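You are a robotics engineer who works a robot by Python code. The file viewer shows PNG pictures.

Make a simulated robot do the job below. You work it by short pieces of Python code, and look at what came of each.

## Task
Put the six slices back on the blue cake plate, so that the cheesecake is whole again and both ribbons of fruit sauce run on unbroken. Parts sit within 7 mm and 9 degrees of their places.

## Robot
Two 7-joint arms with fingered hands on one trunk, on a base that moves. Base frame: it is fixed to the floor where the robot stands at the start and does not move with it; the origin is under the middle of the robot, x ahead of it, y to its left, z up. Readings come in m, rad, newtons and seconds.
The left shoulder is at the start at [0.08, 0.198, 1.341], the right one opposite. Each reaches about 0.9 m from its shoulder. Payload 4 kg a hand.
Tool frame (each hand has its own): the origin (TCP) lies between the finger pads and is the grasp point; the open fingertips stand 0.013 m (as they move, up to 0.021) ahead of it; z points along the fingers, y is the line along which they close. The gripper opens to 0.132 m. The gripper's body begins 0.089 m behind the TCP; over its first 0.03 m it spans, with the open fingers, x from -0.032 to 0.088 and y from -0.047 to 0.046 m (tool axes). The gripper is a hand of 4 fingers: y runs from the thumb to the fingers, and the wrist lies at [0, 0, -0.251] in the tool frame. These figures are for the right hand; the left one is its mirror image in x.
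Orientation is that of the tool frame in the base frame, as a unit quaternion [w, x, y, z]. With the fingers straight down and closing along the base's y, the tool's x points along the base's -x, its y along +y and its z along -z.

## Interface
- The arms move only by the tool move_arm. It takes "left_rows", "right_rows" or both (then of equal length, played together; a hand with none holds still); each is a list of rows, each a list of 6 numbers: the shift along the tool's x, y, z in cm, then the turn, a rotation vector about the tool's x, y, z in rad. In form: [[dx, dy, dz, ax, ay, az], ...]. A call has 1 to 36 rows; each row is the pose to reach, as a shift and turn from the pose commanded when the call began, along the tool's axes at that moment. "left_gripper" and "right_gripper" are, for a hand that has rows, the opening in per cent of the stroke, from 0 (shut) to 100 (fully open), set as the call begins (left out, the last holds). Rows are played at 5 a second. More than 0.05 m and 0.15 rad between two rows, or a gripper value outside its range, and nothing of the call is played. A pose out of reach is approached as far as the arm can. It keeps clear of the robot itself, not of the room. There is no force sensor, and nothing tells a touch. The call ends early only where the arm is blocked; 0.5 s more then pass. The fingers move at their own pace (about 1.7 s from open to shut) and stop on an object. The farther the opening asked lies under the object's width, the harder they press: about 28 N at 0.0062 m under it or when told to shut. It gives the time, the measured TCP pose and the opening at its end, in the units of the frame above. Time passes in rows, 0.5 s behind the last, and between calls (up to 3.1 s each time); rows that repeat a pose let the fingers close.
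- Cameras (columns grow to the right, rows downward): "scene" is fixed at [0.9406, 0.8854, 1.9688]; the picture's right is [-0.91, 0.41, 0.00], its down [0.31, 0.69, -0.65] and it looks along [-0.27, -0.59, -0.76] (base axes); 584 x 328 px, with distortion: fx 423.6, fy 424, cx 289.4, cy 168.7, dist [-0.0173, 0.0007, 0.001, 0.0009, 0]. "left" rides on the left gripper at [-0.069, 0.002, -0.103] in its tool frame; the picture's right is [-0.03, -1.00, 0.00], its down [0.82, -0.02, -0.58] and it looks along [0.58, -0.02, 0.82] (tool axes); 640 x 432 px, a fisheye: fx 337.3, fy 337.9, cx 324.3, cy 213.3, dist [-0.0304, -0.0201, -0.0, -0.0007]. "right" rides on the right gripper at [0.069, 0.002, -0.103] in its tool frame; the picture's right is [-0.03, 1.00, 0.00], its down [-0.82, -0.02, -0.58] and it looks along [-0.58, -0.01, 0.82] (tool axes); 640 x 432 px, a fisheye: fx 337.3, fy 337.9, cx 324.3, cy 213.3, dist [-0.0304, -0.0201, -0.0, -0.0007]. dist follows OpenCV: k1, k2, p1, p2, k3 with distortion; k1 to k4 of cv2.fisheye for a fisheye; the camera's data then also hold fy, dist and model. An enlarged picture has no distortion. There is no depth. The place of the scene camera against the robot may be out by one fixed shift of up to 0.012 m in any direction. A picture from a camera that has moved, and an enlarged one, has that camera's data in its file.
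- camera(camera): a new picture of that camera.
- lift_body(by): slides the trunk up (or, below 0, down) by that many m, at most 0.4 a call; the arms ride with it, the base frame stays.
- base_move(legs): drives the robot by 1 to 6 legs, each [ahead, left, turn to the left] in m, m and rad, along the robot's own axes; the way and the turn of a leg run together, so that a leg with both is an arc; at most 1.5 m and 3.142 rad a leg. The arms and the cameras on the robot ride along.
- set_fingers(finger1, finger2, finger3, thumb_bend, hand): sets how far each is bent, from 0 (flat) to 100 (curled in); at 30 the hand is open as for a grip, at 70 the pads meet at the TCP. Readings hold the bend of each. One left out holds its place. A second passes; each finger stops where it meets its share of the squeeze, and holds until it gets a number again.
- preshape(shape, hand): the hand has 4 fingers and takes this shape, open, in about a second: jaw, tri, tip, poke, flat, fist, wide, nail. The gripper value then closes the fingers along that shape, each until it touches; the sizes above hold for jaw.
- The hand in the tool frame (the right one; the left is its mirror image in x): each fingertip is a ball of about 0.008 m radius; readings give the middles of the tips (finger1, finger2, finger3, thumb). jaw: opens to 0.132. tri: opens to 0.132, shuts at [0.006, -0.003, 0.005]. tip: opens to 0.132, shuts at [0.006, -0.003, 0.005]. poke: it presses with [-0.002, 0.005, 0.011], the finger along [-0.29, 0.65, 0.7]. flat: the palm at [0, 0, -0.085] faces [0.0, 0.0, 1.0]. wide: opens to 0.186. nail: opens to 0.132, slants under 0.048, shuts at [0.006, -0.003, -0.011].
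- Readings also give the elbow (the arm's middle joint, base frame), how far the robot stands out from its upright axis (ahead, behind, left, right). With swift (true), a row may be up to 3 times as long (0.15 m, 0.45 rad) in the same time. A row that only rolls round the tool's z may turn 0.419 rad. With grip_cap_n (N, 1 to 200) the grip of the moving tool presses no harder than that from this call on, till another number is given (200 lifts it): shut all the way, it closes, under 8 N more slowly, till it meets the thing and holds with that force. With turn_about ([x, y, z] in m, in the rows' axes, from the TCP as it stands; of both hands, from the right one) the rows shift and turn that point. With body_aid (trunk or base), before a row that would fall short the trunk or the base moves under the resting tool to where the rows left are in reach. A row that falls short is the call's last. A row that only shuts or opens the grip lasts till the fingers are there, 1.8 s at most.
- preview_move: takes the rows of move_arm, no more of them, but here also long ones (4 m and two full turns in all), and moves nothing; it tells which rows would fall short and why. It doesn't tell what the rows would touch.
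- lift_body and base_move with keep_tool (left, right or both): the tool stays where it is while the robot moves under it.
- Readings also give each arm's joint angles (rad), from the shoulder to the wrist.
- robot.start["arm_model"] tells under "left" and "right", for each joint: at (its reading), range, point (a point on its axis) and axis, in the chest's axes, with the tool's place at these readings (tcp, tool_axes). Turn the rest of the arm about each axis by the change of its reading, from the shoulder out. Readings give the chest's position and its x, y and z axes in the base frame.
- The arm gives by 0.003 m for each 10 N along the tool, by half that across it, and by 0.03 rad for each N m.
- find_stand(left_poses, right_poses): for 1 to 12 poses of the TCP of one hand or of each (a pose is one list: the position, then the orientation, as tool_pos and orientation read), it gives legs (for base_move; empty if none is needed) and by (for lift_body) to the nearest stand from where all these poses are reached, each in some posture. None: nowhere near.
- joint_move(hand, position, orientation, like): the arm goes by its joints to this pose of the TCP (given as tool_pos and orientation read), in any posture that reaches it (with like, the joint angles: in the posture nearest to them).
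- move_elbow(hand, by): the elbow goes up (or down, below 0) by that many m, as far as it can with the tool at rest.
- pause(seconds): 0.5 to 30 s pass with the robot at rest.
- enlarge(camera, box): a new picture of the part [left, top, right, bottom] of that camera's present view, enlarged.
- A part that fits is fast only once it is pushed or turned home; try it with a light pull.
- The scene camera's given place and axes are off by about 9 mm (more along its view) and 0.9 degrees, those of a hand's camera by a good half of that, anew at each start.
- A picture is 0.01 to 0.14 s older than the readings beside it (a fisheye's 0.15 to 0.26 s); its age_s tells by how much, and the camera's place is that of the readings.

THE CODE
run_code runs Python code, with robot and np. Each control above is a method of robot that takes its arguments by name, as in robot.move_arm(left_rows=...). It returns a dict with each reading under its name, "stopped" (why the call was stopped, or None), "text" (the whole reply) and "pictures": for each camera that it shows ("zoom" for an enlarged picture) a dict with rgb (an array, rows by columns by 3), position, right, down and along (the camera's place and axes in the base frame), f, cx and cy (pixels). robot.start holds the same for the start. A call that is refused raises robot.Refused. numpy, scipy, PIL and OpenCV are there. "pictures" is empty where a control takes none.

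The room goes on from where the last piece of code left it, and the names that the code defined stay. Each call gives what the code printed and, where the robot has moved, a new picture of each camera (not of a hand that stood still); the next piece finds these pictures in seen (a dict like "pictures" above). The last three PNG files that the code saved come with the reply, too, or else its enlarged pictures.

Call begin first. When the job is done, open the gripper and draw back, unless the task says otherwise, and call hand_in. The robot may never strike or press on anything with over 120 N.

Request:
begin()

```text
The code runs in /workdir/runs/start0.
clock: 0.0
left_tool_pos: [0.3747, 0.1043, 0.9875]
left_orientation: [-0.001, -0.001, 1.0, 0.001]
left_finger_gap: 0.132
left_shape: jaw
left_bend: [30.0, 30.0, 30.0, 30.0]
left_fingertips: [[-0.0176, 0.074, 0.0046], [0.0185, 0.0739, 0.0044], [0.0186, -0.0736, 0.0056], [-0.0176, -0.0736, 0.005]]
left_joint angles: [-0.305, -0.852, 1.634, 1.248, 1.953, 2.745, -2.452]
left_elbow: [0.0986, 0.1928, 1.1373]
right_tool_pos: [0.3602, -0.4791, 0.9853]
right_orientation: [0.001, 0.001, 1.0, 0.0]
right_finger_gap: 0.1319
right_shape: jaw
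right_bend: [30.0, 30.0, 30.0, 30.0]
right_fingertips: [[0.0179, 0.0736, 0.0053], [-0.0175, 0.0744, 0.0045], [-0.0184, -0.074, 0.0052], [0.018, -0.0739, 0.0051]]
right_joint angles: [0.789, -0.339, 1.398, 0.984, 1.911, 2.793, -0.45]
right_elbow: [0.1545, -0.2722, 1.13]
trunk travel left (down, up): [-0.75, 0.09]
robot x, y, heading: [0.003, 0.001, 0.001]
stands out: [0.469, 0.275, 0.304, 0.563]
chest position: [0.0027, -0.0001, 1.3411]
chest axes: [[1.0, 0.0, -0.0012], [0.0, 1.0, 0.0008], [0.0012, -0.0008, 1.0]]
at 0 s; pictures: scene, right, left
```

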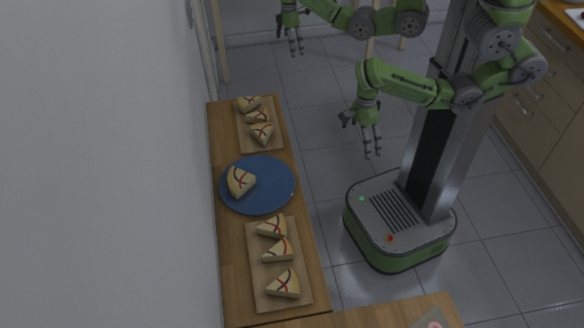

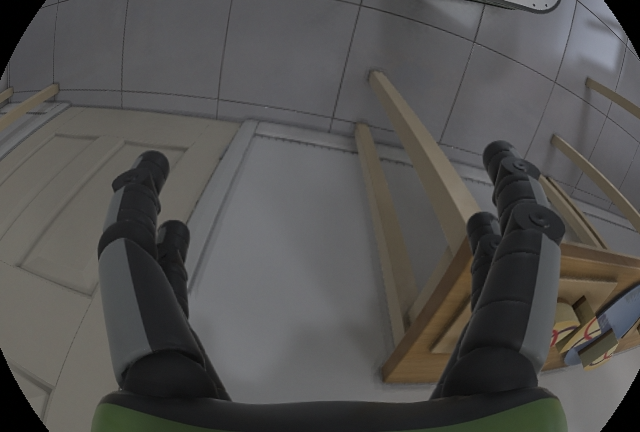

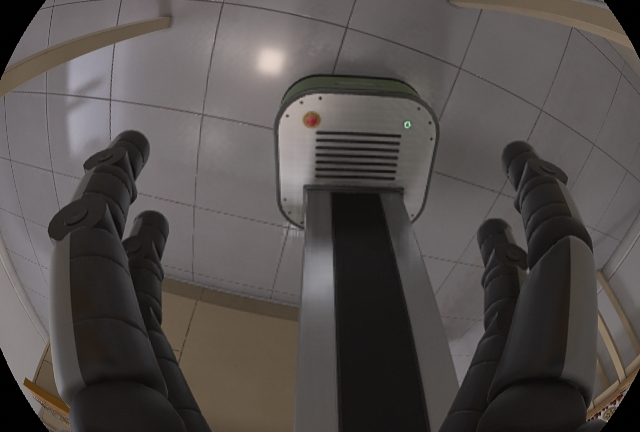

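```python
import pprint
s=robot.start
print(s.keys())
for k,v in s.items():
    if k not in('pictures','text'): print(k,v)
for k,v in s['pictures'].items():
    print(k,{a:b for a,b in v.items() if a!='rgb'})
r=robot.enlarge(camera='scene',box=[200,140,320,230])
print({a:b for a,b in r['pictures']['zoom'].items() if a!='rgb'}, r['pictures']['zoom']['rgb'].shape)
r=robot.enlarge(camera='scene',box=[200,80,320,170])
r=robot.enlarge(camera='scene',box=[210,205,350,320])
```

```text
dict_keys(['stopped', 'text', 'clock', 'left_tool_pos', 'left_orientation', 'left_finger_gap', 'left_shape', 'left_bend', 'left_fingertips', 'left_joint angles', 'left_elbow', 'right_tool_pos', 'right_orientation', 'right_finger_gap', 'right_shape', 'right_bend', 'right_fingertips', 'right_joint angles', 'right_elbow', 'trunk travel left (down, up)', 'robot x, y, heading', 'stands out', 'chest position', 'chest axes', 'pictures', 'arm_model'])
stopped None
clock 0.0
left_tool_pos [0.3747, 0.1043, 0.9875]
left_orientation [-0.001, -0.001, 1.0, 0.001]
left_finger_gap 0.132
left_shape jaw
left_bend [30.0, 30.0, 30.0, 30.0]
left_fingertips [[-0.0176, 0.074, 0.0046], [0.0185, 0.0739, 0.0044], [0.0186, -0.0736, 0.0056], [-0.0176, -0.0736, 0.005]]
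left_joint angles [-0.305, -0.852, 1.634, 1.248, 1.953, 2.745, -2.452]
left_elbow [0.0986, 0.1928, 1.1373]
right_tool_pos [0.3602, -0.4791, 0.9853]
right_orientation [0.001, 0.001, 1.0, 0.0]
right_finger_gap 0.1319
right_shape jaw
right_bend [30.0, 30.0, 30.0, 30.0]
right_fingertips [[0.0179, 0.0736, 0.0053], [-0.0175, 0.0744, 0.0045], [-0.0184, -0.074, 0.0052], [0.018, -0.0739, 0.0051]]
right_joint angles [0.789, -0.339, 1.398, 0.984, 1.911, 2.793, -0.45]
right_elbow [0.1545, -0.2722, 1.13]
trunk travel left (down, up) [-0.75, 0.09]
robot x, y, heading [0.003, 0.001, 0.001]
stands out [0.469, 0.275, 0.304, 0.563]
chest position [0.0027, -0.0001, 1.3411]
chest axes [[1.0, 0.0, -0.0012], [0.0, 1.0, 0.0008], [0.0012, -0.0008, 1.0]]
arm_model {'left': {'at': [-0.30596, -0.85137, 1.63293, 1.24791, 1.95302, 2.74558, -2.45306], 'range': [[-1.8675, 1.8675], [-1.15192, 2.16421], [-0.45379, 1.65806], [0.03491, 2.56563], [-2.86234, 2.86234], [-2.86234, 2.86234], [-3.00197, 3.00197]], 'point': [[0.0783, 0.1986, 0.1001], [0.0784, 0.1986, 0.0001], [-0.0419, 0.2365, -0.1108], [0.0954, 0.1931, -0.2044], [0.1941, 0.1619, -0.1933], [0.3714, 0.106, -0.1012], [0.3715, 0.1058, -0.1712]], 'axis': [[-0.0012, 0.0008, 1.0], [-0.3013, -0.9535, 0.0004], [-0.3013, -0.9535, 0.0004], [-0.3013, -0.9535, 0.0004], [-0.8544, 0.2698, -0.4441], [-0.6702, 0.5507, 0.4976], [-0.0023, 0.0018, 1.0]], 'slides': [False, False, False, False, False, False, False], 'tcp': [0.372, 0.1055, -0.3525], 'tool_axes': [[-1.0, -0.0007, -0.0023], [-0.0007, 1.0, -0.0018], [0.0023, -0.0018, -1.0]]}, 'right': {'at': [0.78976, -0.33947, 1.39783, 0.98471, 1.91096, 2.79183, -0.4496], 'range': [[-1.8675, 1.8675], [-1.15192, 2.16421], [-0.45379, 1.65806], [0.03491, 2.56563], [-2.86234, 2.86234], [-2.86234, 2.86234], [-3.00197, 3.00197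]], 'point': [[0.0783, -0.1964, 0.1004], [0.0784, -0.1965, 0.0004], [0.0393, -0.1569, -0.1581], [0.1548, -0.2734, -0.2088], [0.2275, -0.3468, -0.1963], [0.3575, -0.478, -0.1016], [0.3577, -0.478, -0.1716]], 'axis': [[0.0012, -0.0008, -1.0], [-0.7102, -0.704, -0.0003], [-0.7102, -0.704, -0.0003], [-0.7102, -0.704, -0.0003], [0.6264, -0.632, 0.4563], [0.7808, -0.3771, -0.4981], [0.0021, -0.0011, -1.0]], 'slides': [False, False, False, False, False, False, False], 'tcp': [0.358, -0.4782, -0.3529], 'tool_axes': [[-1.0, 0.0003, -0.0021], [0.0003, 1.0, -0.0011], [0.0021, -0.0011, -1.0]]}}
scene {'position': array([0.9406, 0.8854, 1.9688]), 'right': array([-0.91  ,  0.4145,  0.    ]), 'down': array([ 0.3148,  0.6911, -0.6506]), 'along': array([-0.2697, -0.5921, -0.7594]), 'f': 423.6, 'cx': 289.4, 'cy': 168.7, 'fy': 424.0, 'dist': array([-0.0173,  0.0007,  0.001 ,  0.0009,  0.    ]), 'model': 'radial', 'age_s': 0.112}
right {'position': array([ 0.2916, -0.477 ,  1.0891]), 'right': array([2.570e-02, 9.997e-01, 2.000e-04]), 'down': array([ 0.8169, -0.0211,  0.5764]), 'along': array([ 0.5762, -0.0147, -0.8172]), 'f': 337.3, 'cx': 324.3, 'cy': 213.3, 'fy': 337.9, 'dist': array([-0.0304, -0.0201, -0.    , -0.0007]), 'model': 'fisheye', 'age_s': 0.254}
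left {'position': array([0.4428, 0.1061, 1.091 ]), 'right': array([ 2.570e-02, -9.997e-01,  1.000e-04]), 'down': array([-0.8164, -0.021 ,  0.5772]), 'along': array([-0.577 , -0.0149, -0.8166]), 'f': 337.3, 'cx': 324.3, 'cy': 213.3, 'fy': 337.9, 'dist': array([-0.0304, -0.0201, -0.    , -0.0007]), 'model': 'fisheye', 'age_s': 0.242}
{'position': array([0.9406, 0.8854, 1.9688]), 'right': array([-0.91  ,  0.4145,  0.    ]), 'down': array([ 0.3148,  0.6911, -0.6506]), 'along': array([-0.2697, -0.5921, -0.7594]), 'f': 1540.4, 'cx': 399.2, 'cy': 104.3, 'age_s': 0.112} (327, 584, 3)
at 0 s; pictures: 002_zoom.png, 003_zoom.png, 004_zoom.png
```

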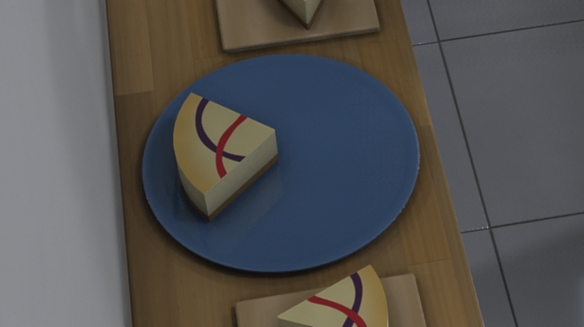

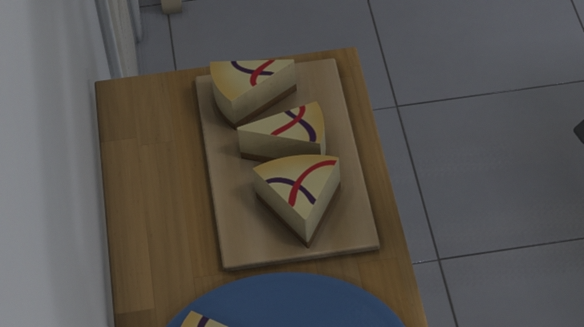

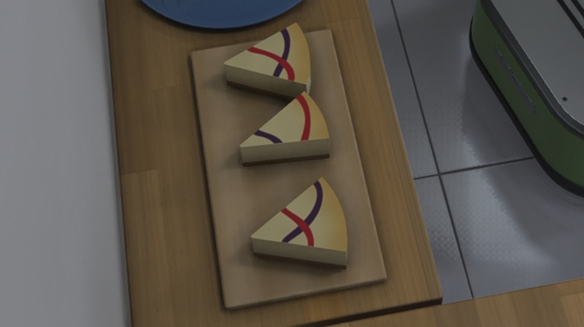

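```python
import cv2
from scipy.spatial.transform import Rotation as Rot
from PIL import Image
def q2R(q): return Rot.from_quat([q[1],q[2],q[3],q[0]]).as_matrix()
def R2q(R):
    q=Rot.from_matrix(R).as_quat(); return [float(q[3]),float(q[0]),float(q[1]),float(q[2])]
def Rz(a): return Rot.from_euler('z',a,degrees=True).as_matrix()
def Ry(a): return Rot.from_euler('y',a,degrees=True).as_matrix()
def Rx(a): return Rot.from_euler('x',a,degrees=True).as_matrix()
DOWN=np.diag([-1.,1,-1])
def pix2ray(c,uv):
    uv=np.atleast_2d(np.array(uv,float))
    K=np.array([[c['f'],0,c['cx']],[0,c.get('fy',c['f']),c['cy']],[0,0,1]])
    m=c.get('model')
    if m=='fisheye': n=cv2.fisheye.undistortPoints(uv[:,None,:],K,np.array(c['dist']))[:,0]
    elif m=='radial': n=cv2.undistortPoints(uv[:,None,:],K,np.array(c['dist']))[:,0]
    else: n=(uv-[c['cx'],c['cy']])/c['f']
    d=n[:,:1]*c['right']+n[:,1:]*c['down']+c['along']
    return d/np.linalg.norm(d,axis=1,keepdims=True)
def pix2z(c,uv,z):
    d=pix2ray(c,uv); t=(z-c['position'][2])/d[:,2]
    return c['position']+d*t[:,None]
def proj(c,P):
    P=np.atleast_2d(P)-c['position']
    X=P@c['right'];Y=P@c['down'];Z=P@c['along']
    m=c.get('model'); fy=c.get('fy',c['f'])
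    if m=='fisheye':
        r=np.hypot(X,Y)+1e-12; th=np.arctan2(r,Z); k=c['dist']
        td=th*(1+k[0]*th**2+k[1]*th**4+k[2]*th**6+k[3]*th**8)
        x=X/r*td;y=Y/r*td
    else:
        x=X/Z;y=Y/Z
        if m=='radial':
            k=c['dist'];r2=x*x+y*y;g=1+k[0]*r2+k[1]*r2**2
            x,y=x*g+2*k[2]*x*y+k[3]*(r2+2*x*x),y*g+k[2]*(r2+2*y*y)+2*k[3]*x*y
    return np.stack([c['f']*x+c['cx'],fy*y+c['cy']],1)
sc=robot.start['pictures']['scene']
for z in (0.7,0.75,0.8):
    print(z,pix2z(sc,[[257,184],[207,102],[277,95],[332,310],[224,325],[460,300]],z).round(3))
rc=robot.start['pictures']['right']
def tri(obs):
    A=np.zeros((3,3));b=np.zeros(3)
    for c,uv in obs:
        d=pix2ray(c,uv)[0];M=np.eye(3)-np.outer(d,d);A+=M;b+=M@c['position']
    P=np.linalg.solve(A,b)
    return P,[np.round(proj(c,P)[0]-uv,1) for c,uv in obs]
print(tri([(sc,[207,102]),(rc,[384,380])]))
print(tri([(sc,[277,95]),(rc,[468,238])]))
```

```text
0.7 [[ 0.635 -0.085  0.7  ]
 [ 0.666 -0.625  0.7  ]
 [ 0.356 -0.537  0.7  ]
 [ 0.608  0.47   0.7  ]
 [ 0.925  0.376  0.7  ]
 [ 0.229  0.608  0.7  ]]
0.75 [[ 0.647 -0.047  0.75 ]
 [ 0.677 -0.565  0.75 ]
 [ 0.379 -0.481  0.75 ]
 [ 0.621  0.486  0.75 ]
 [ 0.925  0.396  0.75 ]
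 [ 0.257  0.619  0.75 ]]
0.8 [[ 0.659 -0.009  0.8  ]
 [ 0.688 -0.506  0.8  ]
 [ 0.402 -0.425  0.8  ]
 [ 0.634  0.502  0.8  ]
 [ 0.926  0.416  0.8  ]
 [ 0.285  0.63   0.8  ]]
(array([ 0.70717022, -0.40652476,  0.8859408 ]), [array([-0.4, -0.4]), array([ 0.9, -1.2])])
(array([ 0.44993285, -0.35067676,  0.88077347]), [array([-4.1, -1.7]), array([ 12. , -16.8])])
at 0 s; pictures: none, as the robot has not moved
```

```python
print(pix2z(sc,[[257,184],[207,102],[277,95],[332,310],[224,325],[460,300]],0.885).round(3))
S0=pix2z(sc,[[249,101],[259,113],[262,130],[274,225],[280,248],[285,282],[240,179]],0.935)
print(S0.round(3))
for hand,pts in (('right',S0[[0,1,2,6]]),('left',S0[[3,4,5,6]]),('right',S0),('left',S0)):
    poses=[list(map(float,p))+R2q(DOWN) for p in pts]
    r=robot.find_stand(**{hand+'_poses':poses})
    print(hand,r['text'])
```

```text
[[ 0.679  0.056  0.885]
 [ 0.706 -0.405  0.885]
 [ 0.441 -0.33   0.885]
 [ 0.656  0.53   0.885]
 [ 0.927  0.451  0.885]
 [ 0.332  0.648  0.885]]
[[ 0.573 -0.285  0.935]
 [ 0.564 -0.208  0.935]
 [ 0.587 -0.122  0.935]
 [ 0.703  0.255  0.935]
 [ 0.717  0.332  0.935]
 [ 0.746  0.429  0.935]
 [ 0.733  0.054  0.935]]
right legs: [[0.225, 0.0, 0.0]]
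by: 0.0
left legs: [[0.225, 0.075, 0.0]]
by: 0.0
right legs: [[0.3, 0.225, 0.0], [0.0, 0.0, 0.262]]
by: 0.0
left legs: [[0.3, -0.075, 0.0]]
by: 0.0
at 0 s; pictures: scene
```

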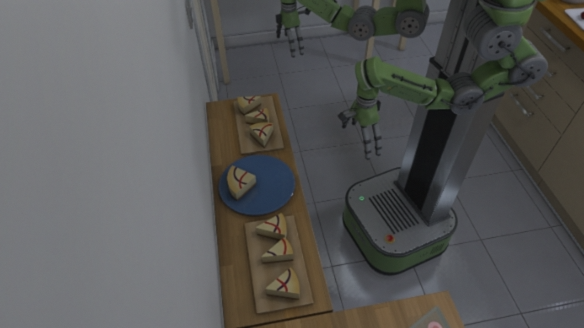

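```python
from scipy.optimize import least_squares
AM=robot.start['arm_model']
def fk(hand,q,pts=False):
    m=AM[hand];R=np.eye(3);t=np.zeros(3);P=[]
    for i in range(7):
        a=np.array(m['axis'][i]);a=a/np.linalg.norm(a);p=np.array(m['point'][i])
        P.append(R@p+t)
        Ri=Rot.from_rotvec(a*(q[i]-m['at'][i])).as_matrix()
        t=R@(p-Ri@p)+t;R=R@Ri
    T=np.array(m['tool_axes']).T
    pos=R@np.array(m['tcp'])+t
    if pts: return pos,R@T,np.array(P)
    return pos,R@T
def ik(hand,pos,R,q0=None):
    m=AM[hand];lo,hi=np.array(m['range']).T
    q0=np.clip(np.array(m['at'] if q0 is None else q0,float),lo+1e-3,hi-1e-3)
    def f(q):
        p,Rq=fk(hand,q)
        return np.r_[(p-pos)*10,Rot.from_matrix(Rq@R.T).as_rotvec(),(q-q0)*1e-3]
    s=least_squares(f,q0,bounds=(lo,hi),max_nfev=100)
    return s.x,np.linalg.norm(s.fun[:3])/10,np.linalg.norm(s.fun[3:6])
for dz in (-0.5,-0.42,-0.35,-0.25,-0.15):
    out=[]
    for r in (0.2,0.25,0.3,0.35,0.4,0.45,0.5,0.55,0.6,0.65):
        q,e,er=ik('right',np.array([0.078+r,-0.198,dz]),DOWN)
        out.append((r,round(e*1000),round(er,2)))
    print(dz,out)
for r in (0.3,0.4,0.5,0.55):
    q,e,er=ik('right',np.array([0.078+r,-0.198,-0.42]),DOWN);print(r,q.round(2), fk('right',q,True)[2].round(2).tolist())
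```

```text
-0.5 [(0.2, 0, np.float64(0.0)), (0.25, 0, np.float64(0.0)), (0.3, 0, np.float64(0.0)), (0.35, 0, np.float64(0.0)), (0.4, 0, np.float64(0.0)), (0.45, 0, np.float64(0.0)), (0.5, 0, np.float64(0.0)), (0.55, 0, np.float64(0.0)), (0.6, 0, np.float64(0.01)), (0.65, 9, np.float64(0.18))]
-0.42 [(0.2, 0, np.float64(0.0)), (0.25, 0, np.float64(0.0)), (0.3, 0, np.float64(0.0)), (0.35, 0, np.float64(0.0)), (0.4, 0, np.float64(0.0)), (0.45, 0, np.float64(0.0)), (0.5, 0, np.float64(0.0)), (0.55, 0, np.float64(0.0)), (0.6, 0, np.float64(0.0)), (0.65, 4, np.float64(0.09))]
-0.35 [(0.2, 2, np.float64(0.06)), (0.25, 0, np.float64(0.0)), (0.3, 0, np.float64(0.0)), (0.35, 0, np.float64(0.0)), (0.4, 0, np.float64(0.0)), (0.45, 0, np.float64(0.0)), (0.5, 0, np.float64(0.0)), (0.55, 0, np.float64(0.0)), (0.6, 0, np.float64(0.0)), (0.65, 1, np.float64(0.04))]
-0.25 [(0.2, 12, np.float64(0.37)), (0.25, 13, np.float64(0.3)), (0.3, 9, np.float64(0.27)), (0.35, 9, np.float64(0.26)), (0.4, 9, np.float64(0.2)), (0.45, 3, np.float64(0.02)), (0.5, 0, np.float64(0.0)), (0.55, 0, np.float64(0.0)), (0.6, 0, np.float64(0.0)), (0.65, 0, np.float64(0.01))]
-0.15 [(0.2, 28, np.float64(0.64)), (0.25, 21, np.float64(0.58)), (0.3, 18, np.float64(0.56)), (0.35, 17, np.float64(0.55)), (0.4, 17, np.float64(0.5)), (0.45, 19, np.float64(0.38)), (0.5, 2, np.float64(0.07)), (0.55, 0, np.float64(0.0)), (0.6, 0, np.float64(0.0)), (0.65, 1, np.float64(0.04))]
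0.3 [ 0.   -0.58  1.01  1.61  1.88  2.82  0.31] [[0.08, -0.2, 0.1], [0.08, -0.2, 0.0], [-0.01, -0.2, -0.14], [0.09, -0.2, -0.28], [0.19, -0.2, -0.26], [0.38, -0.2, -0.17], [0.38, -0.2, -0.24]]
0.4 [ 0.   -0.19  0.92  1.27  2.01  2.68  0.43] [[0.08, -0.2, 0.1], [0.08, -0.2, 0.0], [0.05, -0.2, -0.16], [0.19, -0.2, -0.26], [0.29, -0.2, -0.26], [0.48, -0.2, -0.17], [0.48, -0.2, -0.24]]
0.5 [0.   0.23 0.74 0.9  2.23 2.4  0.66] [[0.08, -0.2, 0.1], [0.08, -0.2, 0.0], [0.12, -0.2, -0.16], [0.28, -0.2, -0.23], [0.38, -0.2, -0.23], [0.58, -0.2, -0.17], [0.58, -0.2, -0.24]]
0.55 [0.   0.49 0.57 0.72 2.35 2.23 0.77] [[0.08, -0.2, 0.1], [0.08, -0.2, 0.0], [0.16, -0.2, -0.15], [0.32, -0.2, -0.2], [0.43, -0.2, -0.21], [0.63, -0.2, -0.17], [0.63, -0.2, -0.24]]
at 0 s; pictures: none, as the robot has not moved
```

```python
r=robot.lift_body(by=0.08);print(r['stopped'],r['left_tool_pos'],r['right_tool_pos'])
r=robot.base_move(legs=[[0,0,-0.246],[0.165,0.22,0]])
print(r['text'])
```

```text
None [0.3744, 0.1043, 1.066] [0.3617, -0.4796, 1.0649]
clock: 5.0
left_tool_pos: [0.6049, 0.1768, 1.0665]
left_orientation: [-0.001, 0.127, 0.992, 0.0]
left_finger_gap: 0.132
left_shape: jaw
left_bend: [30.0, 30.0, 30.0, 30.0]
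left_fingertips: [[-0.0176, 0.074, 0.0046], [0.0185, 0.0739, 0.0044], [0.0186, -0.0736, 0.0056], [-0.0176, -0.0736, 0.005]]
left_joint angles: [-0.305, -0.867, 1.669, 1.227, 1.957, 2.74, -2.449]
left_elbow: [0.3551, 0.3302, 1.2187]
right_tool_pos: [0.4442, -0.3842, 1.066]
right_orientation: [-0.001, 0.127, 0.992, 0.0]
right_finger_gap: 0.1319
right_shape: jaw
right_bend: [30.0, 30.0, 30.0, 30.0]
right_fingertips: [[0.0179, 0.0736, 0.0053], [-0.0175, 0.0744, 0.0045], [-0.0184, -0.074, 0.0052], [0.018, -0.0739, 0.0051]]
right_joint angles: [0.791, -0.347, 1.433, 0.955, 1.916, 2.786, -0.445]
right_elbow: [0.2968, -0.1345, 1.2133]
trunk travel left (down, up): [-0.826, 0.014]
robot x, y, heading: [0.2164, 0.1695, -0.249]
stands out: [0.47, 0.275, 0.306, 0.562]
chest position: [0.2183, 0.1705, 1.4167]
chest axes: [[0.9677, -0.2522, -0.0021], [0.2522, 0.9677, -0.0003], [0.0021, -0.0002, 1.0]]
at 5 s; pictures: scene, right, left
```

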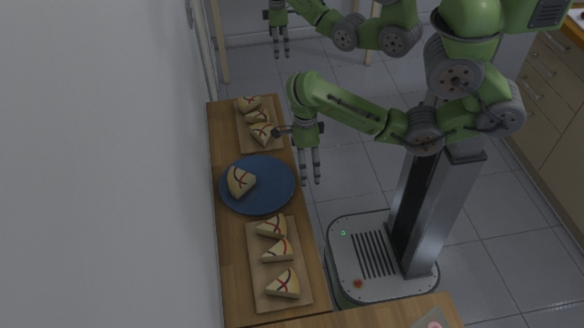

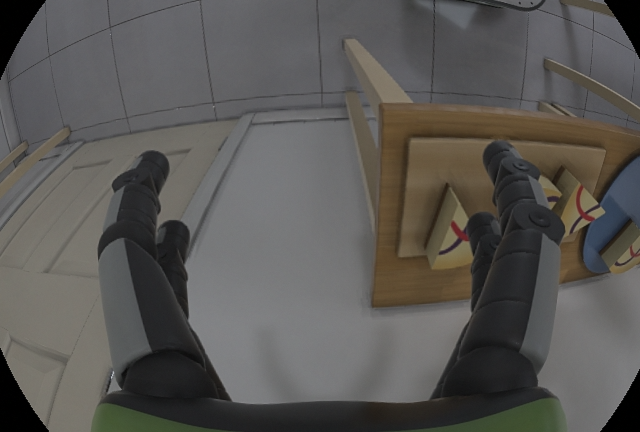

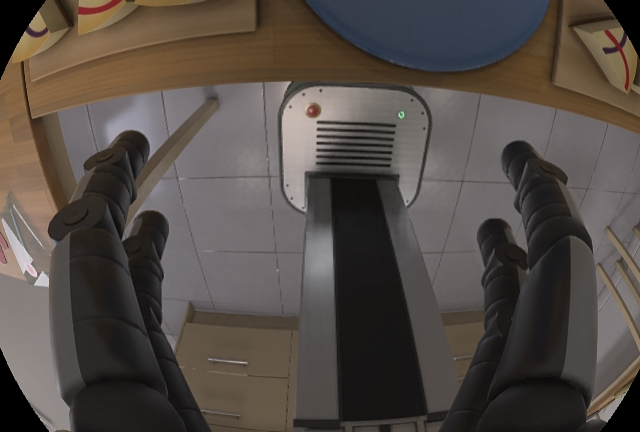

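```python
HD=-14.3
RT=Rz(HD)
def T(n,u,z): return RT@np.array([n,u,z])
def toT(P): return np.array(P)@RT
last=r
def upd(r):
    global last
    last=r; return r
def pose(h): return np.array(last[h+'_tool_pos']),q2R(last[h+'_orientation'])
def mkrows(p0,R0,wps,step=0.03,astep=0.12):
    rows=[];pa,Ra=p0,R0
    for (pb,Rb) in wps:
        pb=np.array(pb,float); rv=Rot.from_matrix(Ra.T@Rb).as_rotvec()
        n=max(1,int(np.ceil(max(np.linalg.norm(pb-pa)/step,np.linalg.norm(rv)/astep))))
        for i in range(1,n+1):
            p=pa+(pb-pa)*i/n; R=Ra@Rot.from_rotvec(rv*i/n).as_matrix()
            rows.append((p,R))
        pa,Ra=pb,Rb
    return rows
def rel(p0,R0,rows):
    return [[float(x) for x in np.r_[R0.T@(p-p0)*100,Rot.from_matrix(R0.T@R).as_rotvec()]] for p,R in rows]
def go(h,wps,step=0.03,astep=0.12,grip=None,quiet=False,**kw):
    p0,R0=pose(h)
    rows=mkrows(p0,R0,wps,step,astep)
    while rows:
        ch=rows[:20];rows=rows[20:]
        a={h+'_rows':rel(p0,R0,ch)}
        if grip is not None: a[h+'_gripper']=grip
        r=upd(robot.move_arm(**a,**kw))
        p0,R0=ch[-1]
        if r['stopped']:
            print('STOPPED',r['stopped']);break
    p,R=pose(h)
    e=toT(p-np.array(wps[-1][0]))*1000; ea=np.degrees(Rot.from_matrix(R@wps[-1][1].T).as_rotvec())
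    if not quiet: print(h,'at',toT(p).round(4),'err mm',e.round(1),'deg',ea.round(2),'gap',r[h+'_finger_gap'],'q',r[h+'_joint angles'])
    return r
def RD(h,yaw=0,tilt=0):
    # yaw: direction (table frame, deg) in which the hand camera looks; tilt>0 turns the camera toward straight down
    return RT@Rz(yaw)@Ry(tilt)@(DOWN if h=='right' else Rz(180)@DOWN)
print(toT(S0).round(3))
print(toT(pose('left')[0]),toT(pose('right')[0]))
r=go('right',[(T(0.58,-0.08,1.07),RD('right'))])
print(r['text'])
```

```text
[[ 0.626 -0.135  0.935]
 [ 0.598 -0.062  0.935]
 [ 0.599  0.027  0.935]
 [ 0.618  0.421  0.935]
 [ 0.613  0.498  0.935]
 [ 0.616  0.6    0.935]
 [ 0.697  0.233  0.935]]
[0.54248819 0.32073168 1.0665    ] [ 0.52533381 -0.26257888  1.066     ]
right at [ 0.5764 -0.0806  1.0705] err mm [-3.6 -0.6  0.5] deg [ 0.01  0.11 -0.4 ] gap 0.1319 q [0.286, -0.606, 1.525, 1.143, 1.829, 2.88, -0.028]
clock: 7.4
left_tool_pos: [0.6037, 0.178, 1.0667]
left_orientation: [-0.001, 0.127, 0.992, 0.0]
left_finger_gap: 0.132
left_shape: jaw
left_bend: [30.0, 30.0, 30.0, 30.0]
left_fingertips: [[-0.0176, 0.074, 0.0046], [0.0185, 0.0739, 0.0044], [0.0186, -0.0736, 0.0056], [-0.0176, -0.0736, 0.005]]
left_joint angles: [-0.305, -0.859, 1.648, 1.234, 1.965, 2.731, -2.44]
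left_elbow: [0.3579, 0.3321, 1.2176]
right_tool_pos: [0.5386, -0.2205, 1.0705]
right_orientation: [-0.001, 0.128, 0.992, 0.0]
right_finger_gap: 0.1319
right_shape: jaw
right_bend: [30.0, 30.0, 30.0, 30.0]
right_fingertips: [[0.0179, 0.0736, 0.0053], [-0.0175, 0.0744, 0.0045], [-0.0184, -0.074, 0.0052], [0.018, -0.0739, 0.0051]]
right_joint angles: [0.286, -0.606, 1.525, 1.143, 1.829, 2.88, -0.028]
right_elbow: [0.2955, -0.072, 1.2057]
right joints allow a turn about the tool's z of: [2.967, -3.142]
trunk travel left (down, up): [-0.826, 0.014]
robot x, y, heading: [0.2162, 0.1694, -0.249]
stands out: [0.469, 0.275, 0.305, 0.378]
chest position: [0.2164, 0.1697, 1.4199]
chest axes: [[0.9676, -0.2523, -0.0011], [0.2523, 0.9676, 0.0002], [0.001, -0.0005, 1.0]]
at 7 s; pictures: scene, right
```

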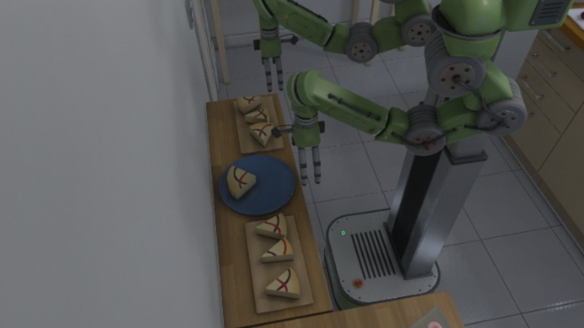

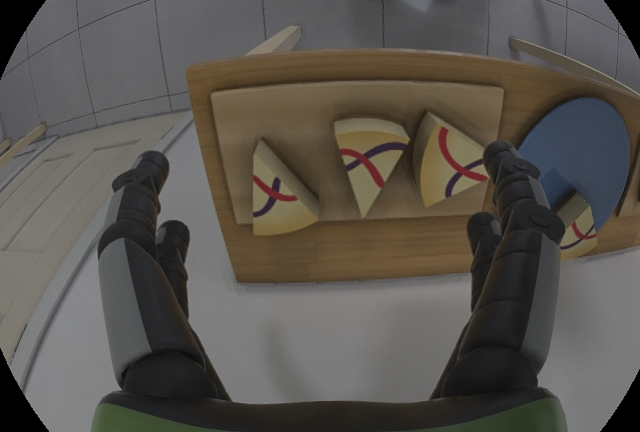

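```python
import pickle
V={}
def snap(name,cam,box=None):
    if box is None: r=robot.camera(camera=cam); c=r['pictures'][cam]
    else: r=robot.enlarge(camera=cam,box=[int(x) for x in box]); c=r['pictures']['zoom']
    c=dict(c); c['cam']=cam
    if cam!='scene': c['tool']=pose(cam)
    V[name]=c; return c
def show(name,fn=None):
    Image.fromarray(V[name]['rgb']).save((fn or name)+'.png')
def zoomat(name,cam,P,half=70,c=None):
    c=c or robot.camera(camera=cam)['pictures'][cam]
    u,v=proj(c,P)[0]; H,W=c['rgb'].shape[:2]
    hw=half*W/H
    u=np.clip(u,hw,W-hw);v=np.clip(v,half,H-half)
    return snap(name,cam,[u-hw,v-half,u+hw,v+half])
snap('r0','right')
c=snap('r0z','right',[230,80,510,260]);print({a:b for a,b in c.items() if a!='rgb'},c['rgb'].shape)
r=go('left',[(T(0.54,0.42,1.07),RD('left',179)),(T(0.54,0.5,1.07),RD('left',90)),(T(0.58,0.5,1.07),RD('left',0))])
```

```text
{'position': array([ 0.4743, -0.1999,  1.1737]), 'right': array([0.2773, 0.9608, 0.0021]), 'down': array([ 0.785 , -0.2279,  0.576 ]), 'along': array([ 0.554 , -0.158 , -0.8174]), 'f': 654.4, 'cx': 200.4, 'cy': 425.7, 'age_s': 0.248, 'cam': 'right', 'tool': (array([ 0.5386, -0.2205,  1.0705]), array([[-9.67244707e-01,  2.53838027e-01, -1.98310958e-03],
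       [ 2.53838027e-01,  9.67246706e-01,  2.55885108e-04],
       [ 1.98310958e-03, -2.55885108e-04, -9.99998001e-01]]))} (640, 640, 3)
left at [0.5398 0.4276 1.0676] err mm [-40.2 -72.4  -2.4] deg [-5.200e-01 -1.000e-01  1.677e+02] gap 0.132 q [0.047, -0.958, 1.674, 1.316, 1.97, 2.724, -2.997]
at 10 s; pictures: scene, left, 016_zoom.png
```

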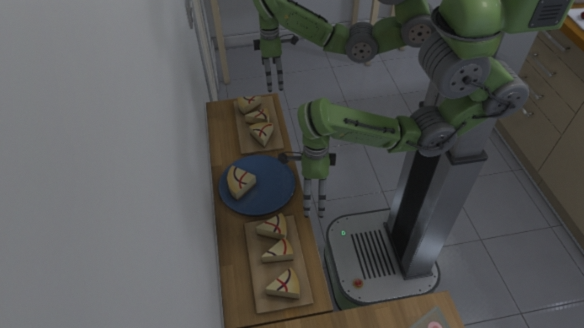

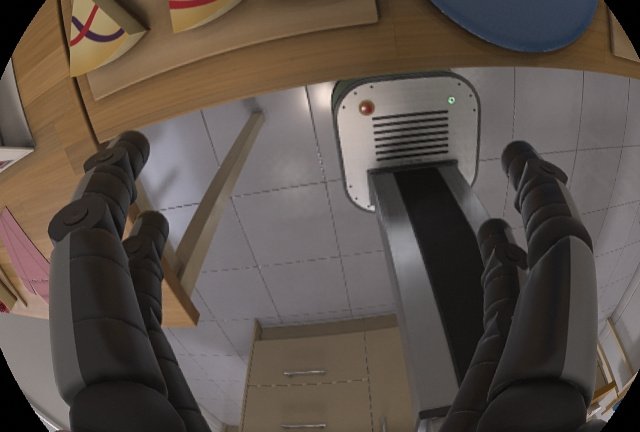

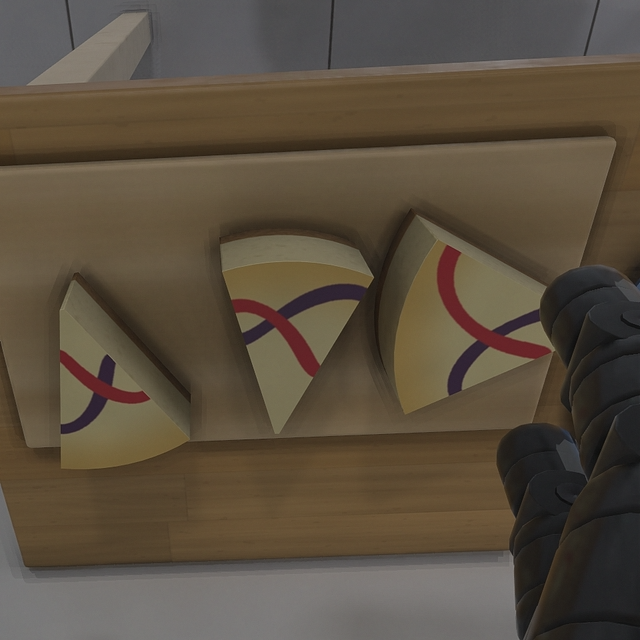

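```python
def go(h,wps,step=0.03,astep=0.12,grip=None,quiet=False,**kw):
    p0,R0=pose(h)
    rows=mkrows(p0,R0,wps,step,astep)
    while rows:
        ch=rows[:22];rows=rows[22:]
        a={h+'_rows':rel(p0,R0,ch)}
        if grip is not None: a[h+'_gripper']=grip
        r=upd(robot.move_arm(**a,**kw))
        p0,R0=ch[-1]
        p,R=pose(h)
        if r['stopped'] or np.linalg.norm(p-p0)>0.008 or Rot.from_matrix(R@R0.T).magnitude()>0.06:
            print('STOPPED/SHORT',r['stopped'],toT(p).round(4),toT(p0).round(4));print(r['text'][:400]);raise RuntimeError('short')
    e=toT(p-np.array(wps[-1][0]))*1000; ea=np.degrees(Rot.from_matrix(R@wps[-1][1].T).as_rotvec())
    if not quiet: print(h,'at',toT(p).round(4),'err mm',e.round(1),'deg',ea.round(2),'gap',r[h+'_finger_gap'],'q',r[h+'_joint angles'])
    return r
np.set_printoptions(suppress=True,linewidth=160)
r=go('left',[(T(0.54,0.5,1.07),RD('left',270)),(T(0.58,0.5,1.07),RD('left',0))])
snap('l0','left');snap('l0z','left',[190,60,450,260])
r=go('right',[(T(0.60,0.22,1.07),RD('right'))])
snap('r1','right');snap('r1z','right',[190,40,450,280])
```

```text
STOPPED/SHORT None [0.5403 0.4454 1.0672] [0.56 0.5  1.07]
clock: 11.5
left_tool_pos: [0.6336, 0.2981, 1.0672]
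left_orientation: [0.004, 0.007, 1.0, 0.0]
left_finger_gap: 0.132
left_shape: jaw
left_bend: [30.0, 30.0, 30.0, 30.0]
left_fingertips: [[-0.0176, 0.074, 0.0046], [0.0185, 0.0739, 0.0044], [0.0186, -0.0736, 0.0056], [-0.0176, -0.0736, 0.005]]
left_joint angles: [0.11, -0.908, 1.614, 1.351, 1.888, 2.815, -2.693]
left_elbow: [0.3468, 0.3398, 1.2079]
Traceback (most recent call last):
  File "code8", line 18, in <module>
    r=go('left',[(T(0.54,0.5,1.07),RD('left',270)),(T(0.58,0.5,1.07),RD('left',0))])
  File "code8", line 13, in go
    print('STOPPED/SHORT',r['stopped'],toT(p).round(4),toT(p0).round(4));print(r['text'][:400]);raise RuntimeError('short')
                                                                                                ^^^^^^^^^^^^^^^^^^^^^^^^^^^
RuntimeError: short
at 12 s; pictures: scene, left
```

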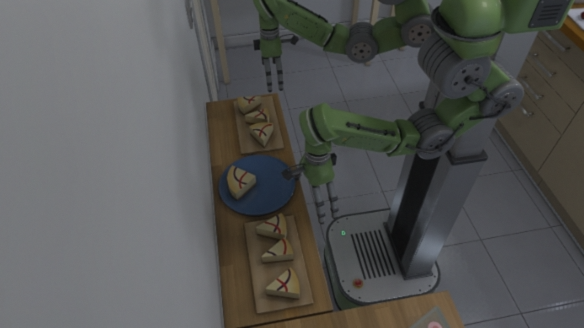

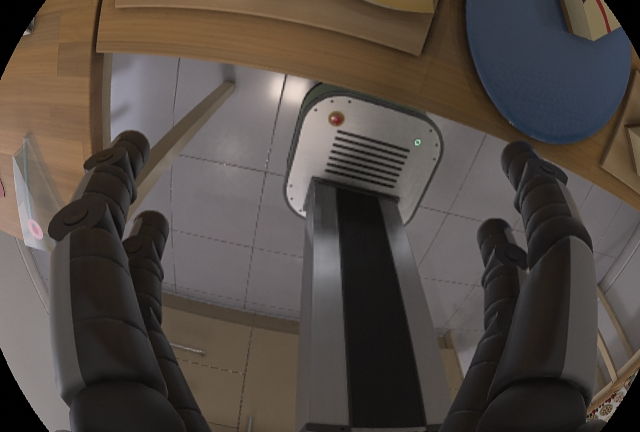

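```python
print(last['text'])
def prev(h,wps,step=0.03,astep=0.12):
    p0,R0=pose(h)
    rows=mkrows(p0,R0,wps,step,astep)
    r=robot.preview_move(**{h+'_rows':rel(p0,R0,rows[:36])});print(r['text']);return r
r=prev('left',[(T(0.54,0.5,1.07),RD('left',270)),(T(0.58,0.5,1.07),RD('left',0))])
r=prev('left',[(T(0.62,0.5,1.07),RD('left',195)),(T(0.62,0.5,1.07),RD('left',270)),(T(0.62,0.5,1.07),RD('left',0))])
```

```text
clock: 11.5
left_tool_pos: [0.6336, 0.2981, 1.0672]
left_orientation: [0.004, 0.007, 1.0, 0.0]
left_finger_gap: 0.132
left_shape: jaw
left_bend: [30.0, 30.0, 30.0, 30.0]
left_fingertips: [[-0.0176, 0.074, 0.0046], [0.0185, 0.0739, 0.0044], [0.0186, -0.0736, 0.0056], [-0.0176, -0.0736, 0.005]]
left_joint angles: [0.11, -0.908, 1.614, 1.351, 1.888, 2.815, -2.693]
left_elbow: [0.3468, 0.3398, 1.2079]
left hand out of reach, approached as far as the arm can: row 5 (row 5: the arm would meet the robot's body; short by 0.006 m and 0.157 rad)
right_tool_pos: [0.5383, -0.2205, 1.0706]
right_orientation: [-0.001, 0.127, 0.992, 0.0]
right_finger_gap: 0.1319
right_shape: jaw
right_bend: [30.0, 30.0, 30.0, 30.0]
right_fingertips: [[0.0179, 0.0736, 0.0053], [-0.0175, 0.0744, 0.0045], [-0.0184, -0.074, 0.0052], [0.018, -0.0739, 0.0051]]
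right_joint angles: [0.288, -0.616, 1.553, 1.126, 1.829, 2.88, -0.03]
right_elbow: [0.2955, -0.072, 1.2057]
left joints allow a turn about the tool's z of: [0.0, -5.585]
trunk travel left (down, up): [-0.826, 0.014]
robot x, y, heading: [0.2162, 0.1694, -0.249]
stands out: [0.465, 0.275, 0.317, 0.379]
chest position: [0.2156, 0.1699, 1.417]
chest axes: [[0.9676, -0.2523, -0.0011], [0.2523, 0.9676, 0.0001], [0.0011, -0.0004, 1.0]]
left hand would fall short: row 1, 2, 3, 4, 5, 6, 7, 8, 9, 10, 11, 12, 13, 14, 15, 16, 17, 18, 19, 20, 21, 22, 23, 24, 25, 26 (row 1: the arm would meet the robot's body; short by 0.005 m and 0.105 rad; another posture of the arm reaches the last pose; with body_aid the robot looks for a place from which the rows are in reach)
left fingertips at the last pose, as now bent (base frame): [[0.65, 0.275, 1.066], [0.685, 0.266, 1.066], [0.722, 0.409, 1.066], [0.687, 0.418, 1.066]]
left hand would fall short: row 1, 2, 3, 4, 5, 6, 7, 8, 9, 10, 11, 12, 13, 14, 15, 16, 17, 18, 19, 20, 21, 22, 23, 24, 25, 26, 27, 28, 29 (row 1: the arm would meet the robot's body; short by 0.025 m and 0.0 rad; another posture of the arm reaches the last pose; with body_aid the robot looks for a place from which the rows are in reach)
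left fingertips at the last pose, as now bent (base frame): [[0.689, 0.265, 1.066], [0.723, 0.256, 1.066], [0.76, 0.399, 1.066], [0.726, 0.408, 1.066]]
at 12 s; pictures: scene
```

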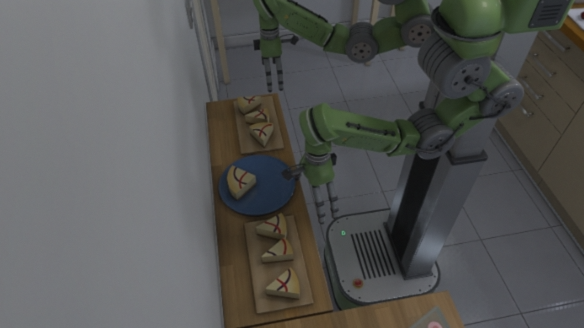

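```python
r=upd(robot.base_move(legs=[[-0.06,0,0]]));print(r['stopped'],r['robot x, y, heading'])
r=upd(robot.pause(seconds=1.5))
p,R=pose('left');print(toT(p))
r=prev('left',[(T(0.58,0.42,1.067),R),(T(0.60,0.5,1.07),RD('left',270)),(T(0.60,0.5,1.07),RD('left',0))])
```

```text
None [0.1587, 0.1817, -0.254]
[0.47873144 0.44575767 1.0689    ]
every row is in reach
left fingertips at the last pose, as now bent (base frame): [[0.669, 0.27, 1.064], [0.704, 0.261, 1.064], [0.741, 0.404, 1.064], [0.706, 0.413, 1.064]]
at 15 s; pictures: scene, right, left
```

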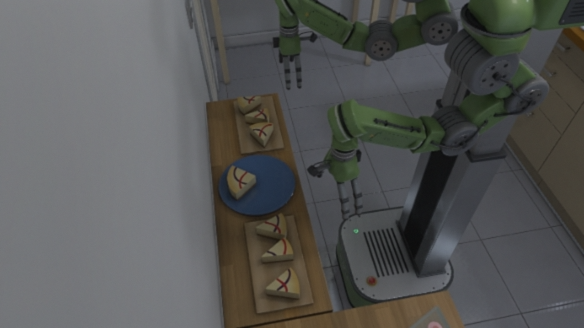

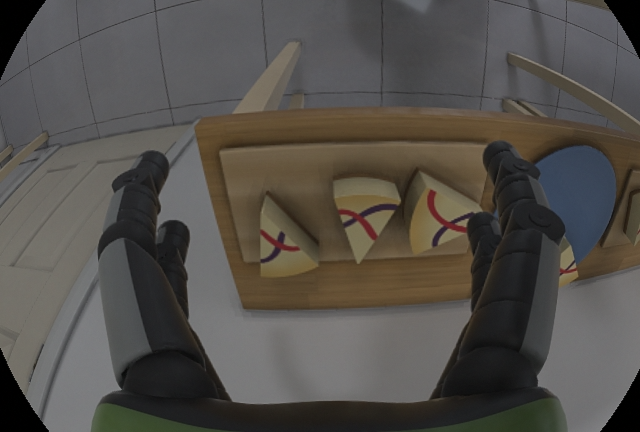

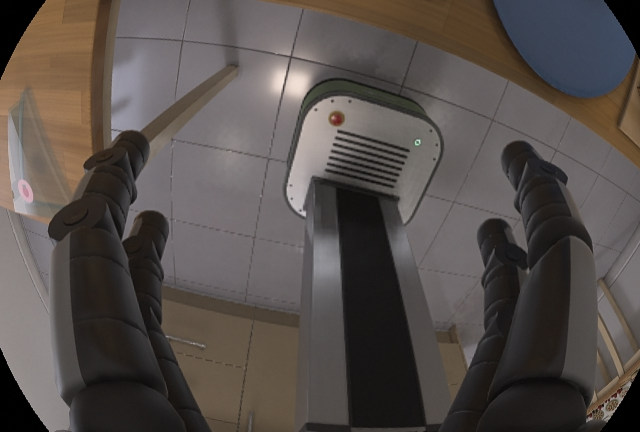

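```python
p,R=pose('left')
r=go('left',[(T(0.58,0.42,1.067),R),(T(0.60,0.5,1.07),RD('left',270)),(T(0.60,0.5,1.07),RD('left',0))])
snap('l0','left');snap('l0z','left',[190,60,450,260])
r=go('right',[(T(0.62,0.22,1.07),RD('right'))])
snap('r1','right');snap('r1z','right',[170,30,470,270])
```

```text
left at [0.6004 0.5001 1.0682] err mm [ 0.4  0.1 -1.8] deg [ 0.17  0.44 -0.18] gap 0.132 q [0.208, -0.237, 1.37, 0.855, 2.037, 2.648, 0.26]
right at [0.6222 0.2206 1.0661] err mm [ 2.2  0.6 -3.9] deg [ 0.11 -0.01  0.16] gap 0.1319 q [-0.433, 0.073, 1.119, 0.768, 2.112, 2.559, 0.965]
at 25 s; pictures: scene, right, left, 032_zoom.png, 035_zoom.png
```

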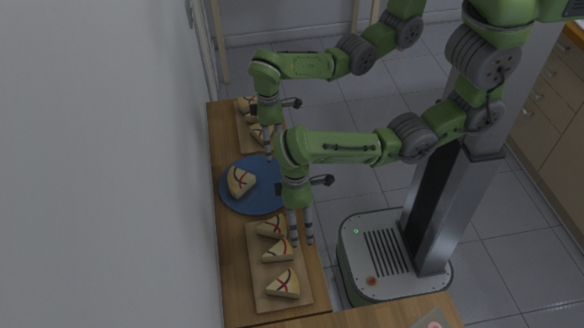

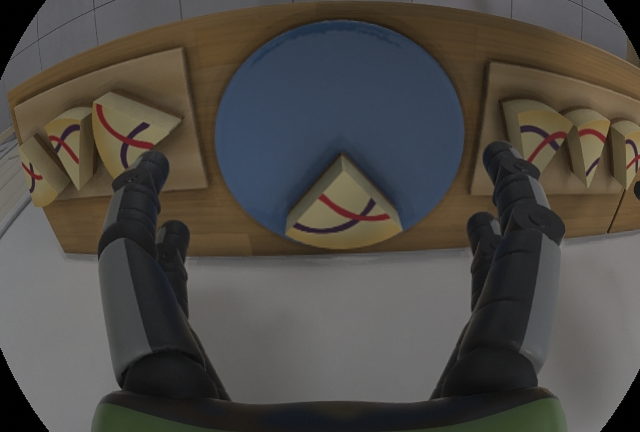

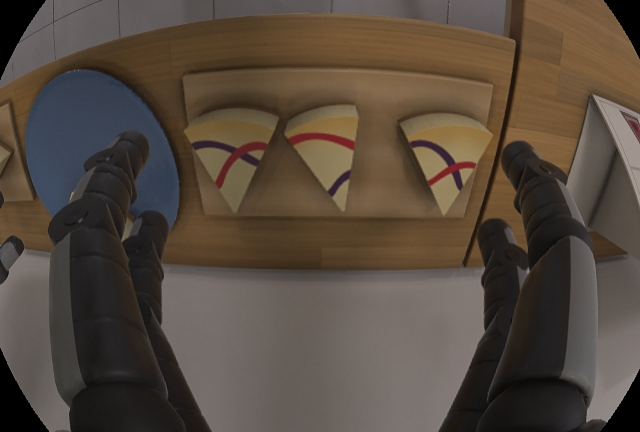

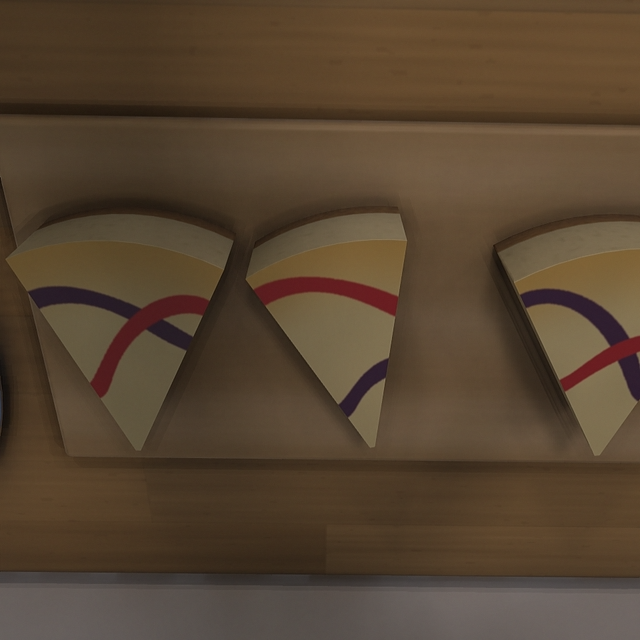

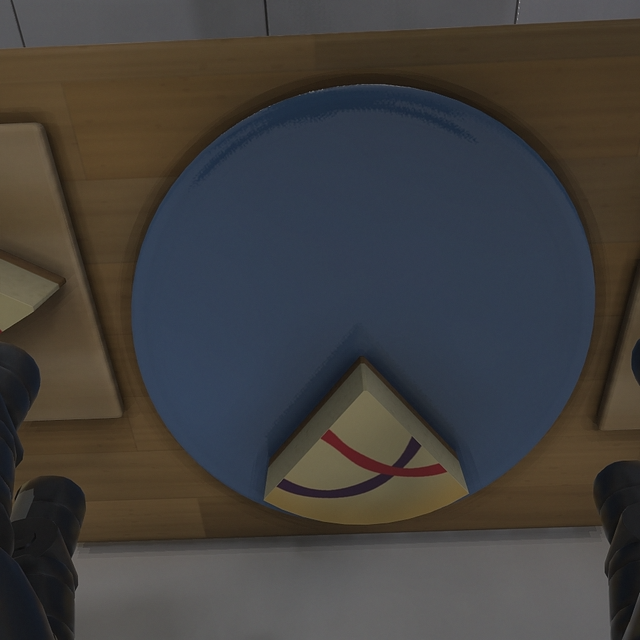

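```python
def look(name,h,P,half=100):
    c=snap(name,h)
    u,v=proj(c,P)[0]
    u=np.clip(u,half,640-half);v=np.clip(v,half,432-half)
    return snap(name+'z',h,[u-half,v-half,u+half,v+half])
PC=T(0.68,0.225,0.92)
go('right',[(T(0.67,0.20,1.06),RD('right',70))]);look('r2','right',PC)
go('right',[(T(0.68,0.21,1.02),RD('right',0))]);look('r3','right',PC)
go('right',[(T(0.67,0.22,1.06),RD('right',-70))]);look('r4','right',PC)
RB=T(0.61,-0.045,0.93)
go('right',[(T(0.61,-0.05,1.06),RD('right',-70))]);look('r5','right',RB,130)
go('right',[(T(0.61,-0.04,1.07),RD('right',0))]);look('r6','right',RB,130)
go('right',[(T(0.61,-0.05,1.06),RD('right',80))]);look('r7','right',RB,130)
def montage(names,fn,cols=3,size=480):
    ims=[cv2.resize(V[n]['rgb'] if isinstance(n,str) else n,(size,size),interpolation=cv2.INTER_AREA) for n in names]
    while len(ims)%cols: ims.append(np.zeros_like(ims[0]))
    Image.fromarray(np.vstack([np.hstack(ims[i:i+cols]) for i in range(0,len(ims),cols)])).save(fn)
montage(['r2z','r3z','r4z','r5z','r6z','r7z'],'m.png')
```

```text
right at [0.6672 0.1969 1.0605] err mm [-2.8 -3.1  0.5] deg [-0.11  0.2  -0.16] gap 0.1319 q [-0.356, 0.218, 1.154, 0.454, 2.292, 2.311, -0.147]
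right at [0.6816 0.2092 1.021 ] err mm [ 1.6 -0.8  1. ] deg [-0.27 -0.31 -0.29] gap 0.1319 q [-0.374, 0.332, 0.805, 0.675, 2.318, 2.267, 1.122]
right at [0.6698 0.2202 1.0596] err mm [-0.2  0.2 -0.4] deg [0.56 0.11 0.3 ] gap 0.1319 q [-0.393, 0.36, 0.737, 0.86, 2.122, 2.557, 2.15]
right at [ 0.6089 -0.0502  1.0616] err mm [-1.1 -0.2  1.6] deg [-0.09  0.24 -0.19] gap 0.1319 q [0.155, -0.182, 1.272, 0.897, 2.037, 2.641, 1.534]
right at [ 0.611  -0.0397  1.0704] err mm [1.  0.3 0.4] deg [-0.11  0.01  0.41] gap 0.1319 q [0.133, -0.251, 1.491, 0.689, 2.161, 2.492, 0.445]
right at [ 0.6102 -0.0495  1.0606] err mm [0.2 0.5 0.6] deg [ 0.19  0.12 -0.35] gap 0.1319 q [0.159, -0.274, 1.571, 0.583, 2.236, 2.398, -0.89]
at 42 s; pictures: scene, right, m.png
```

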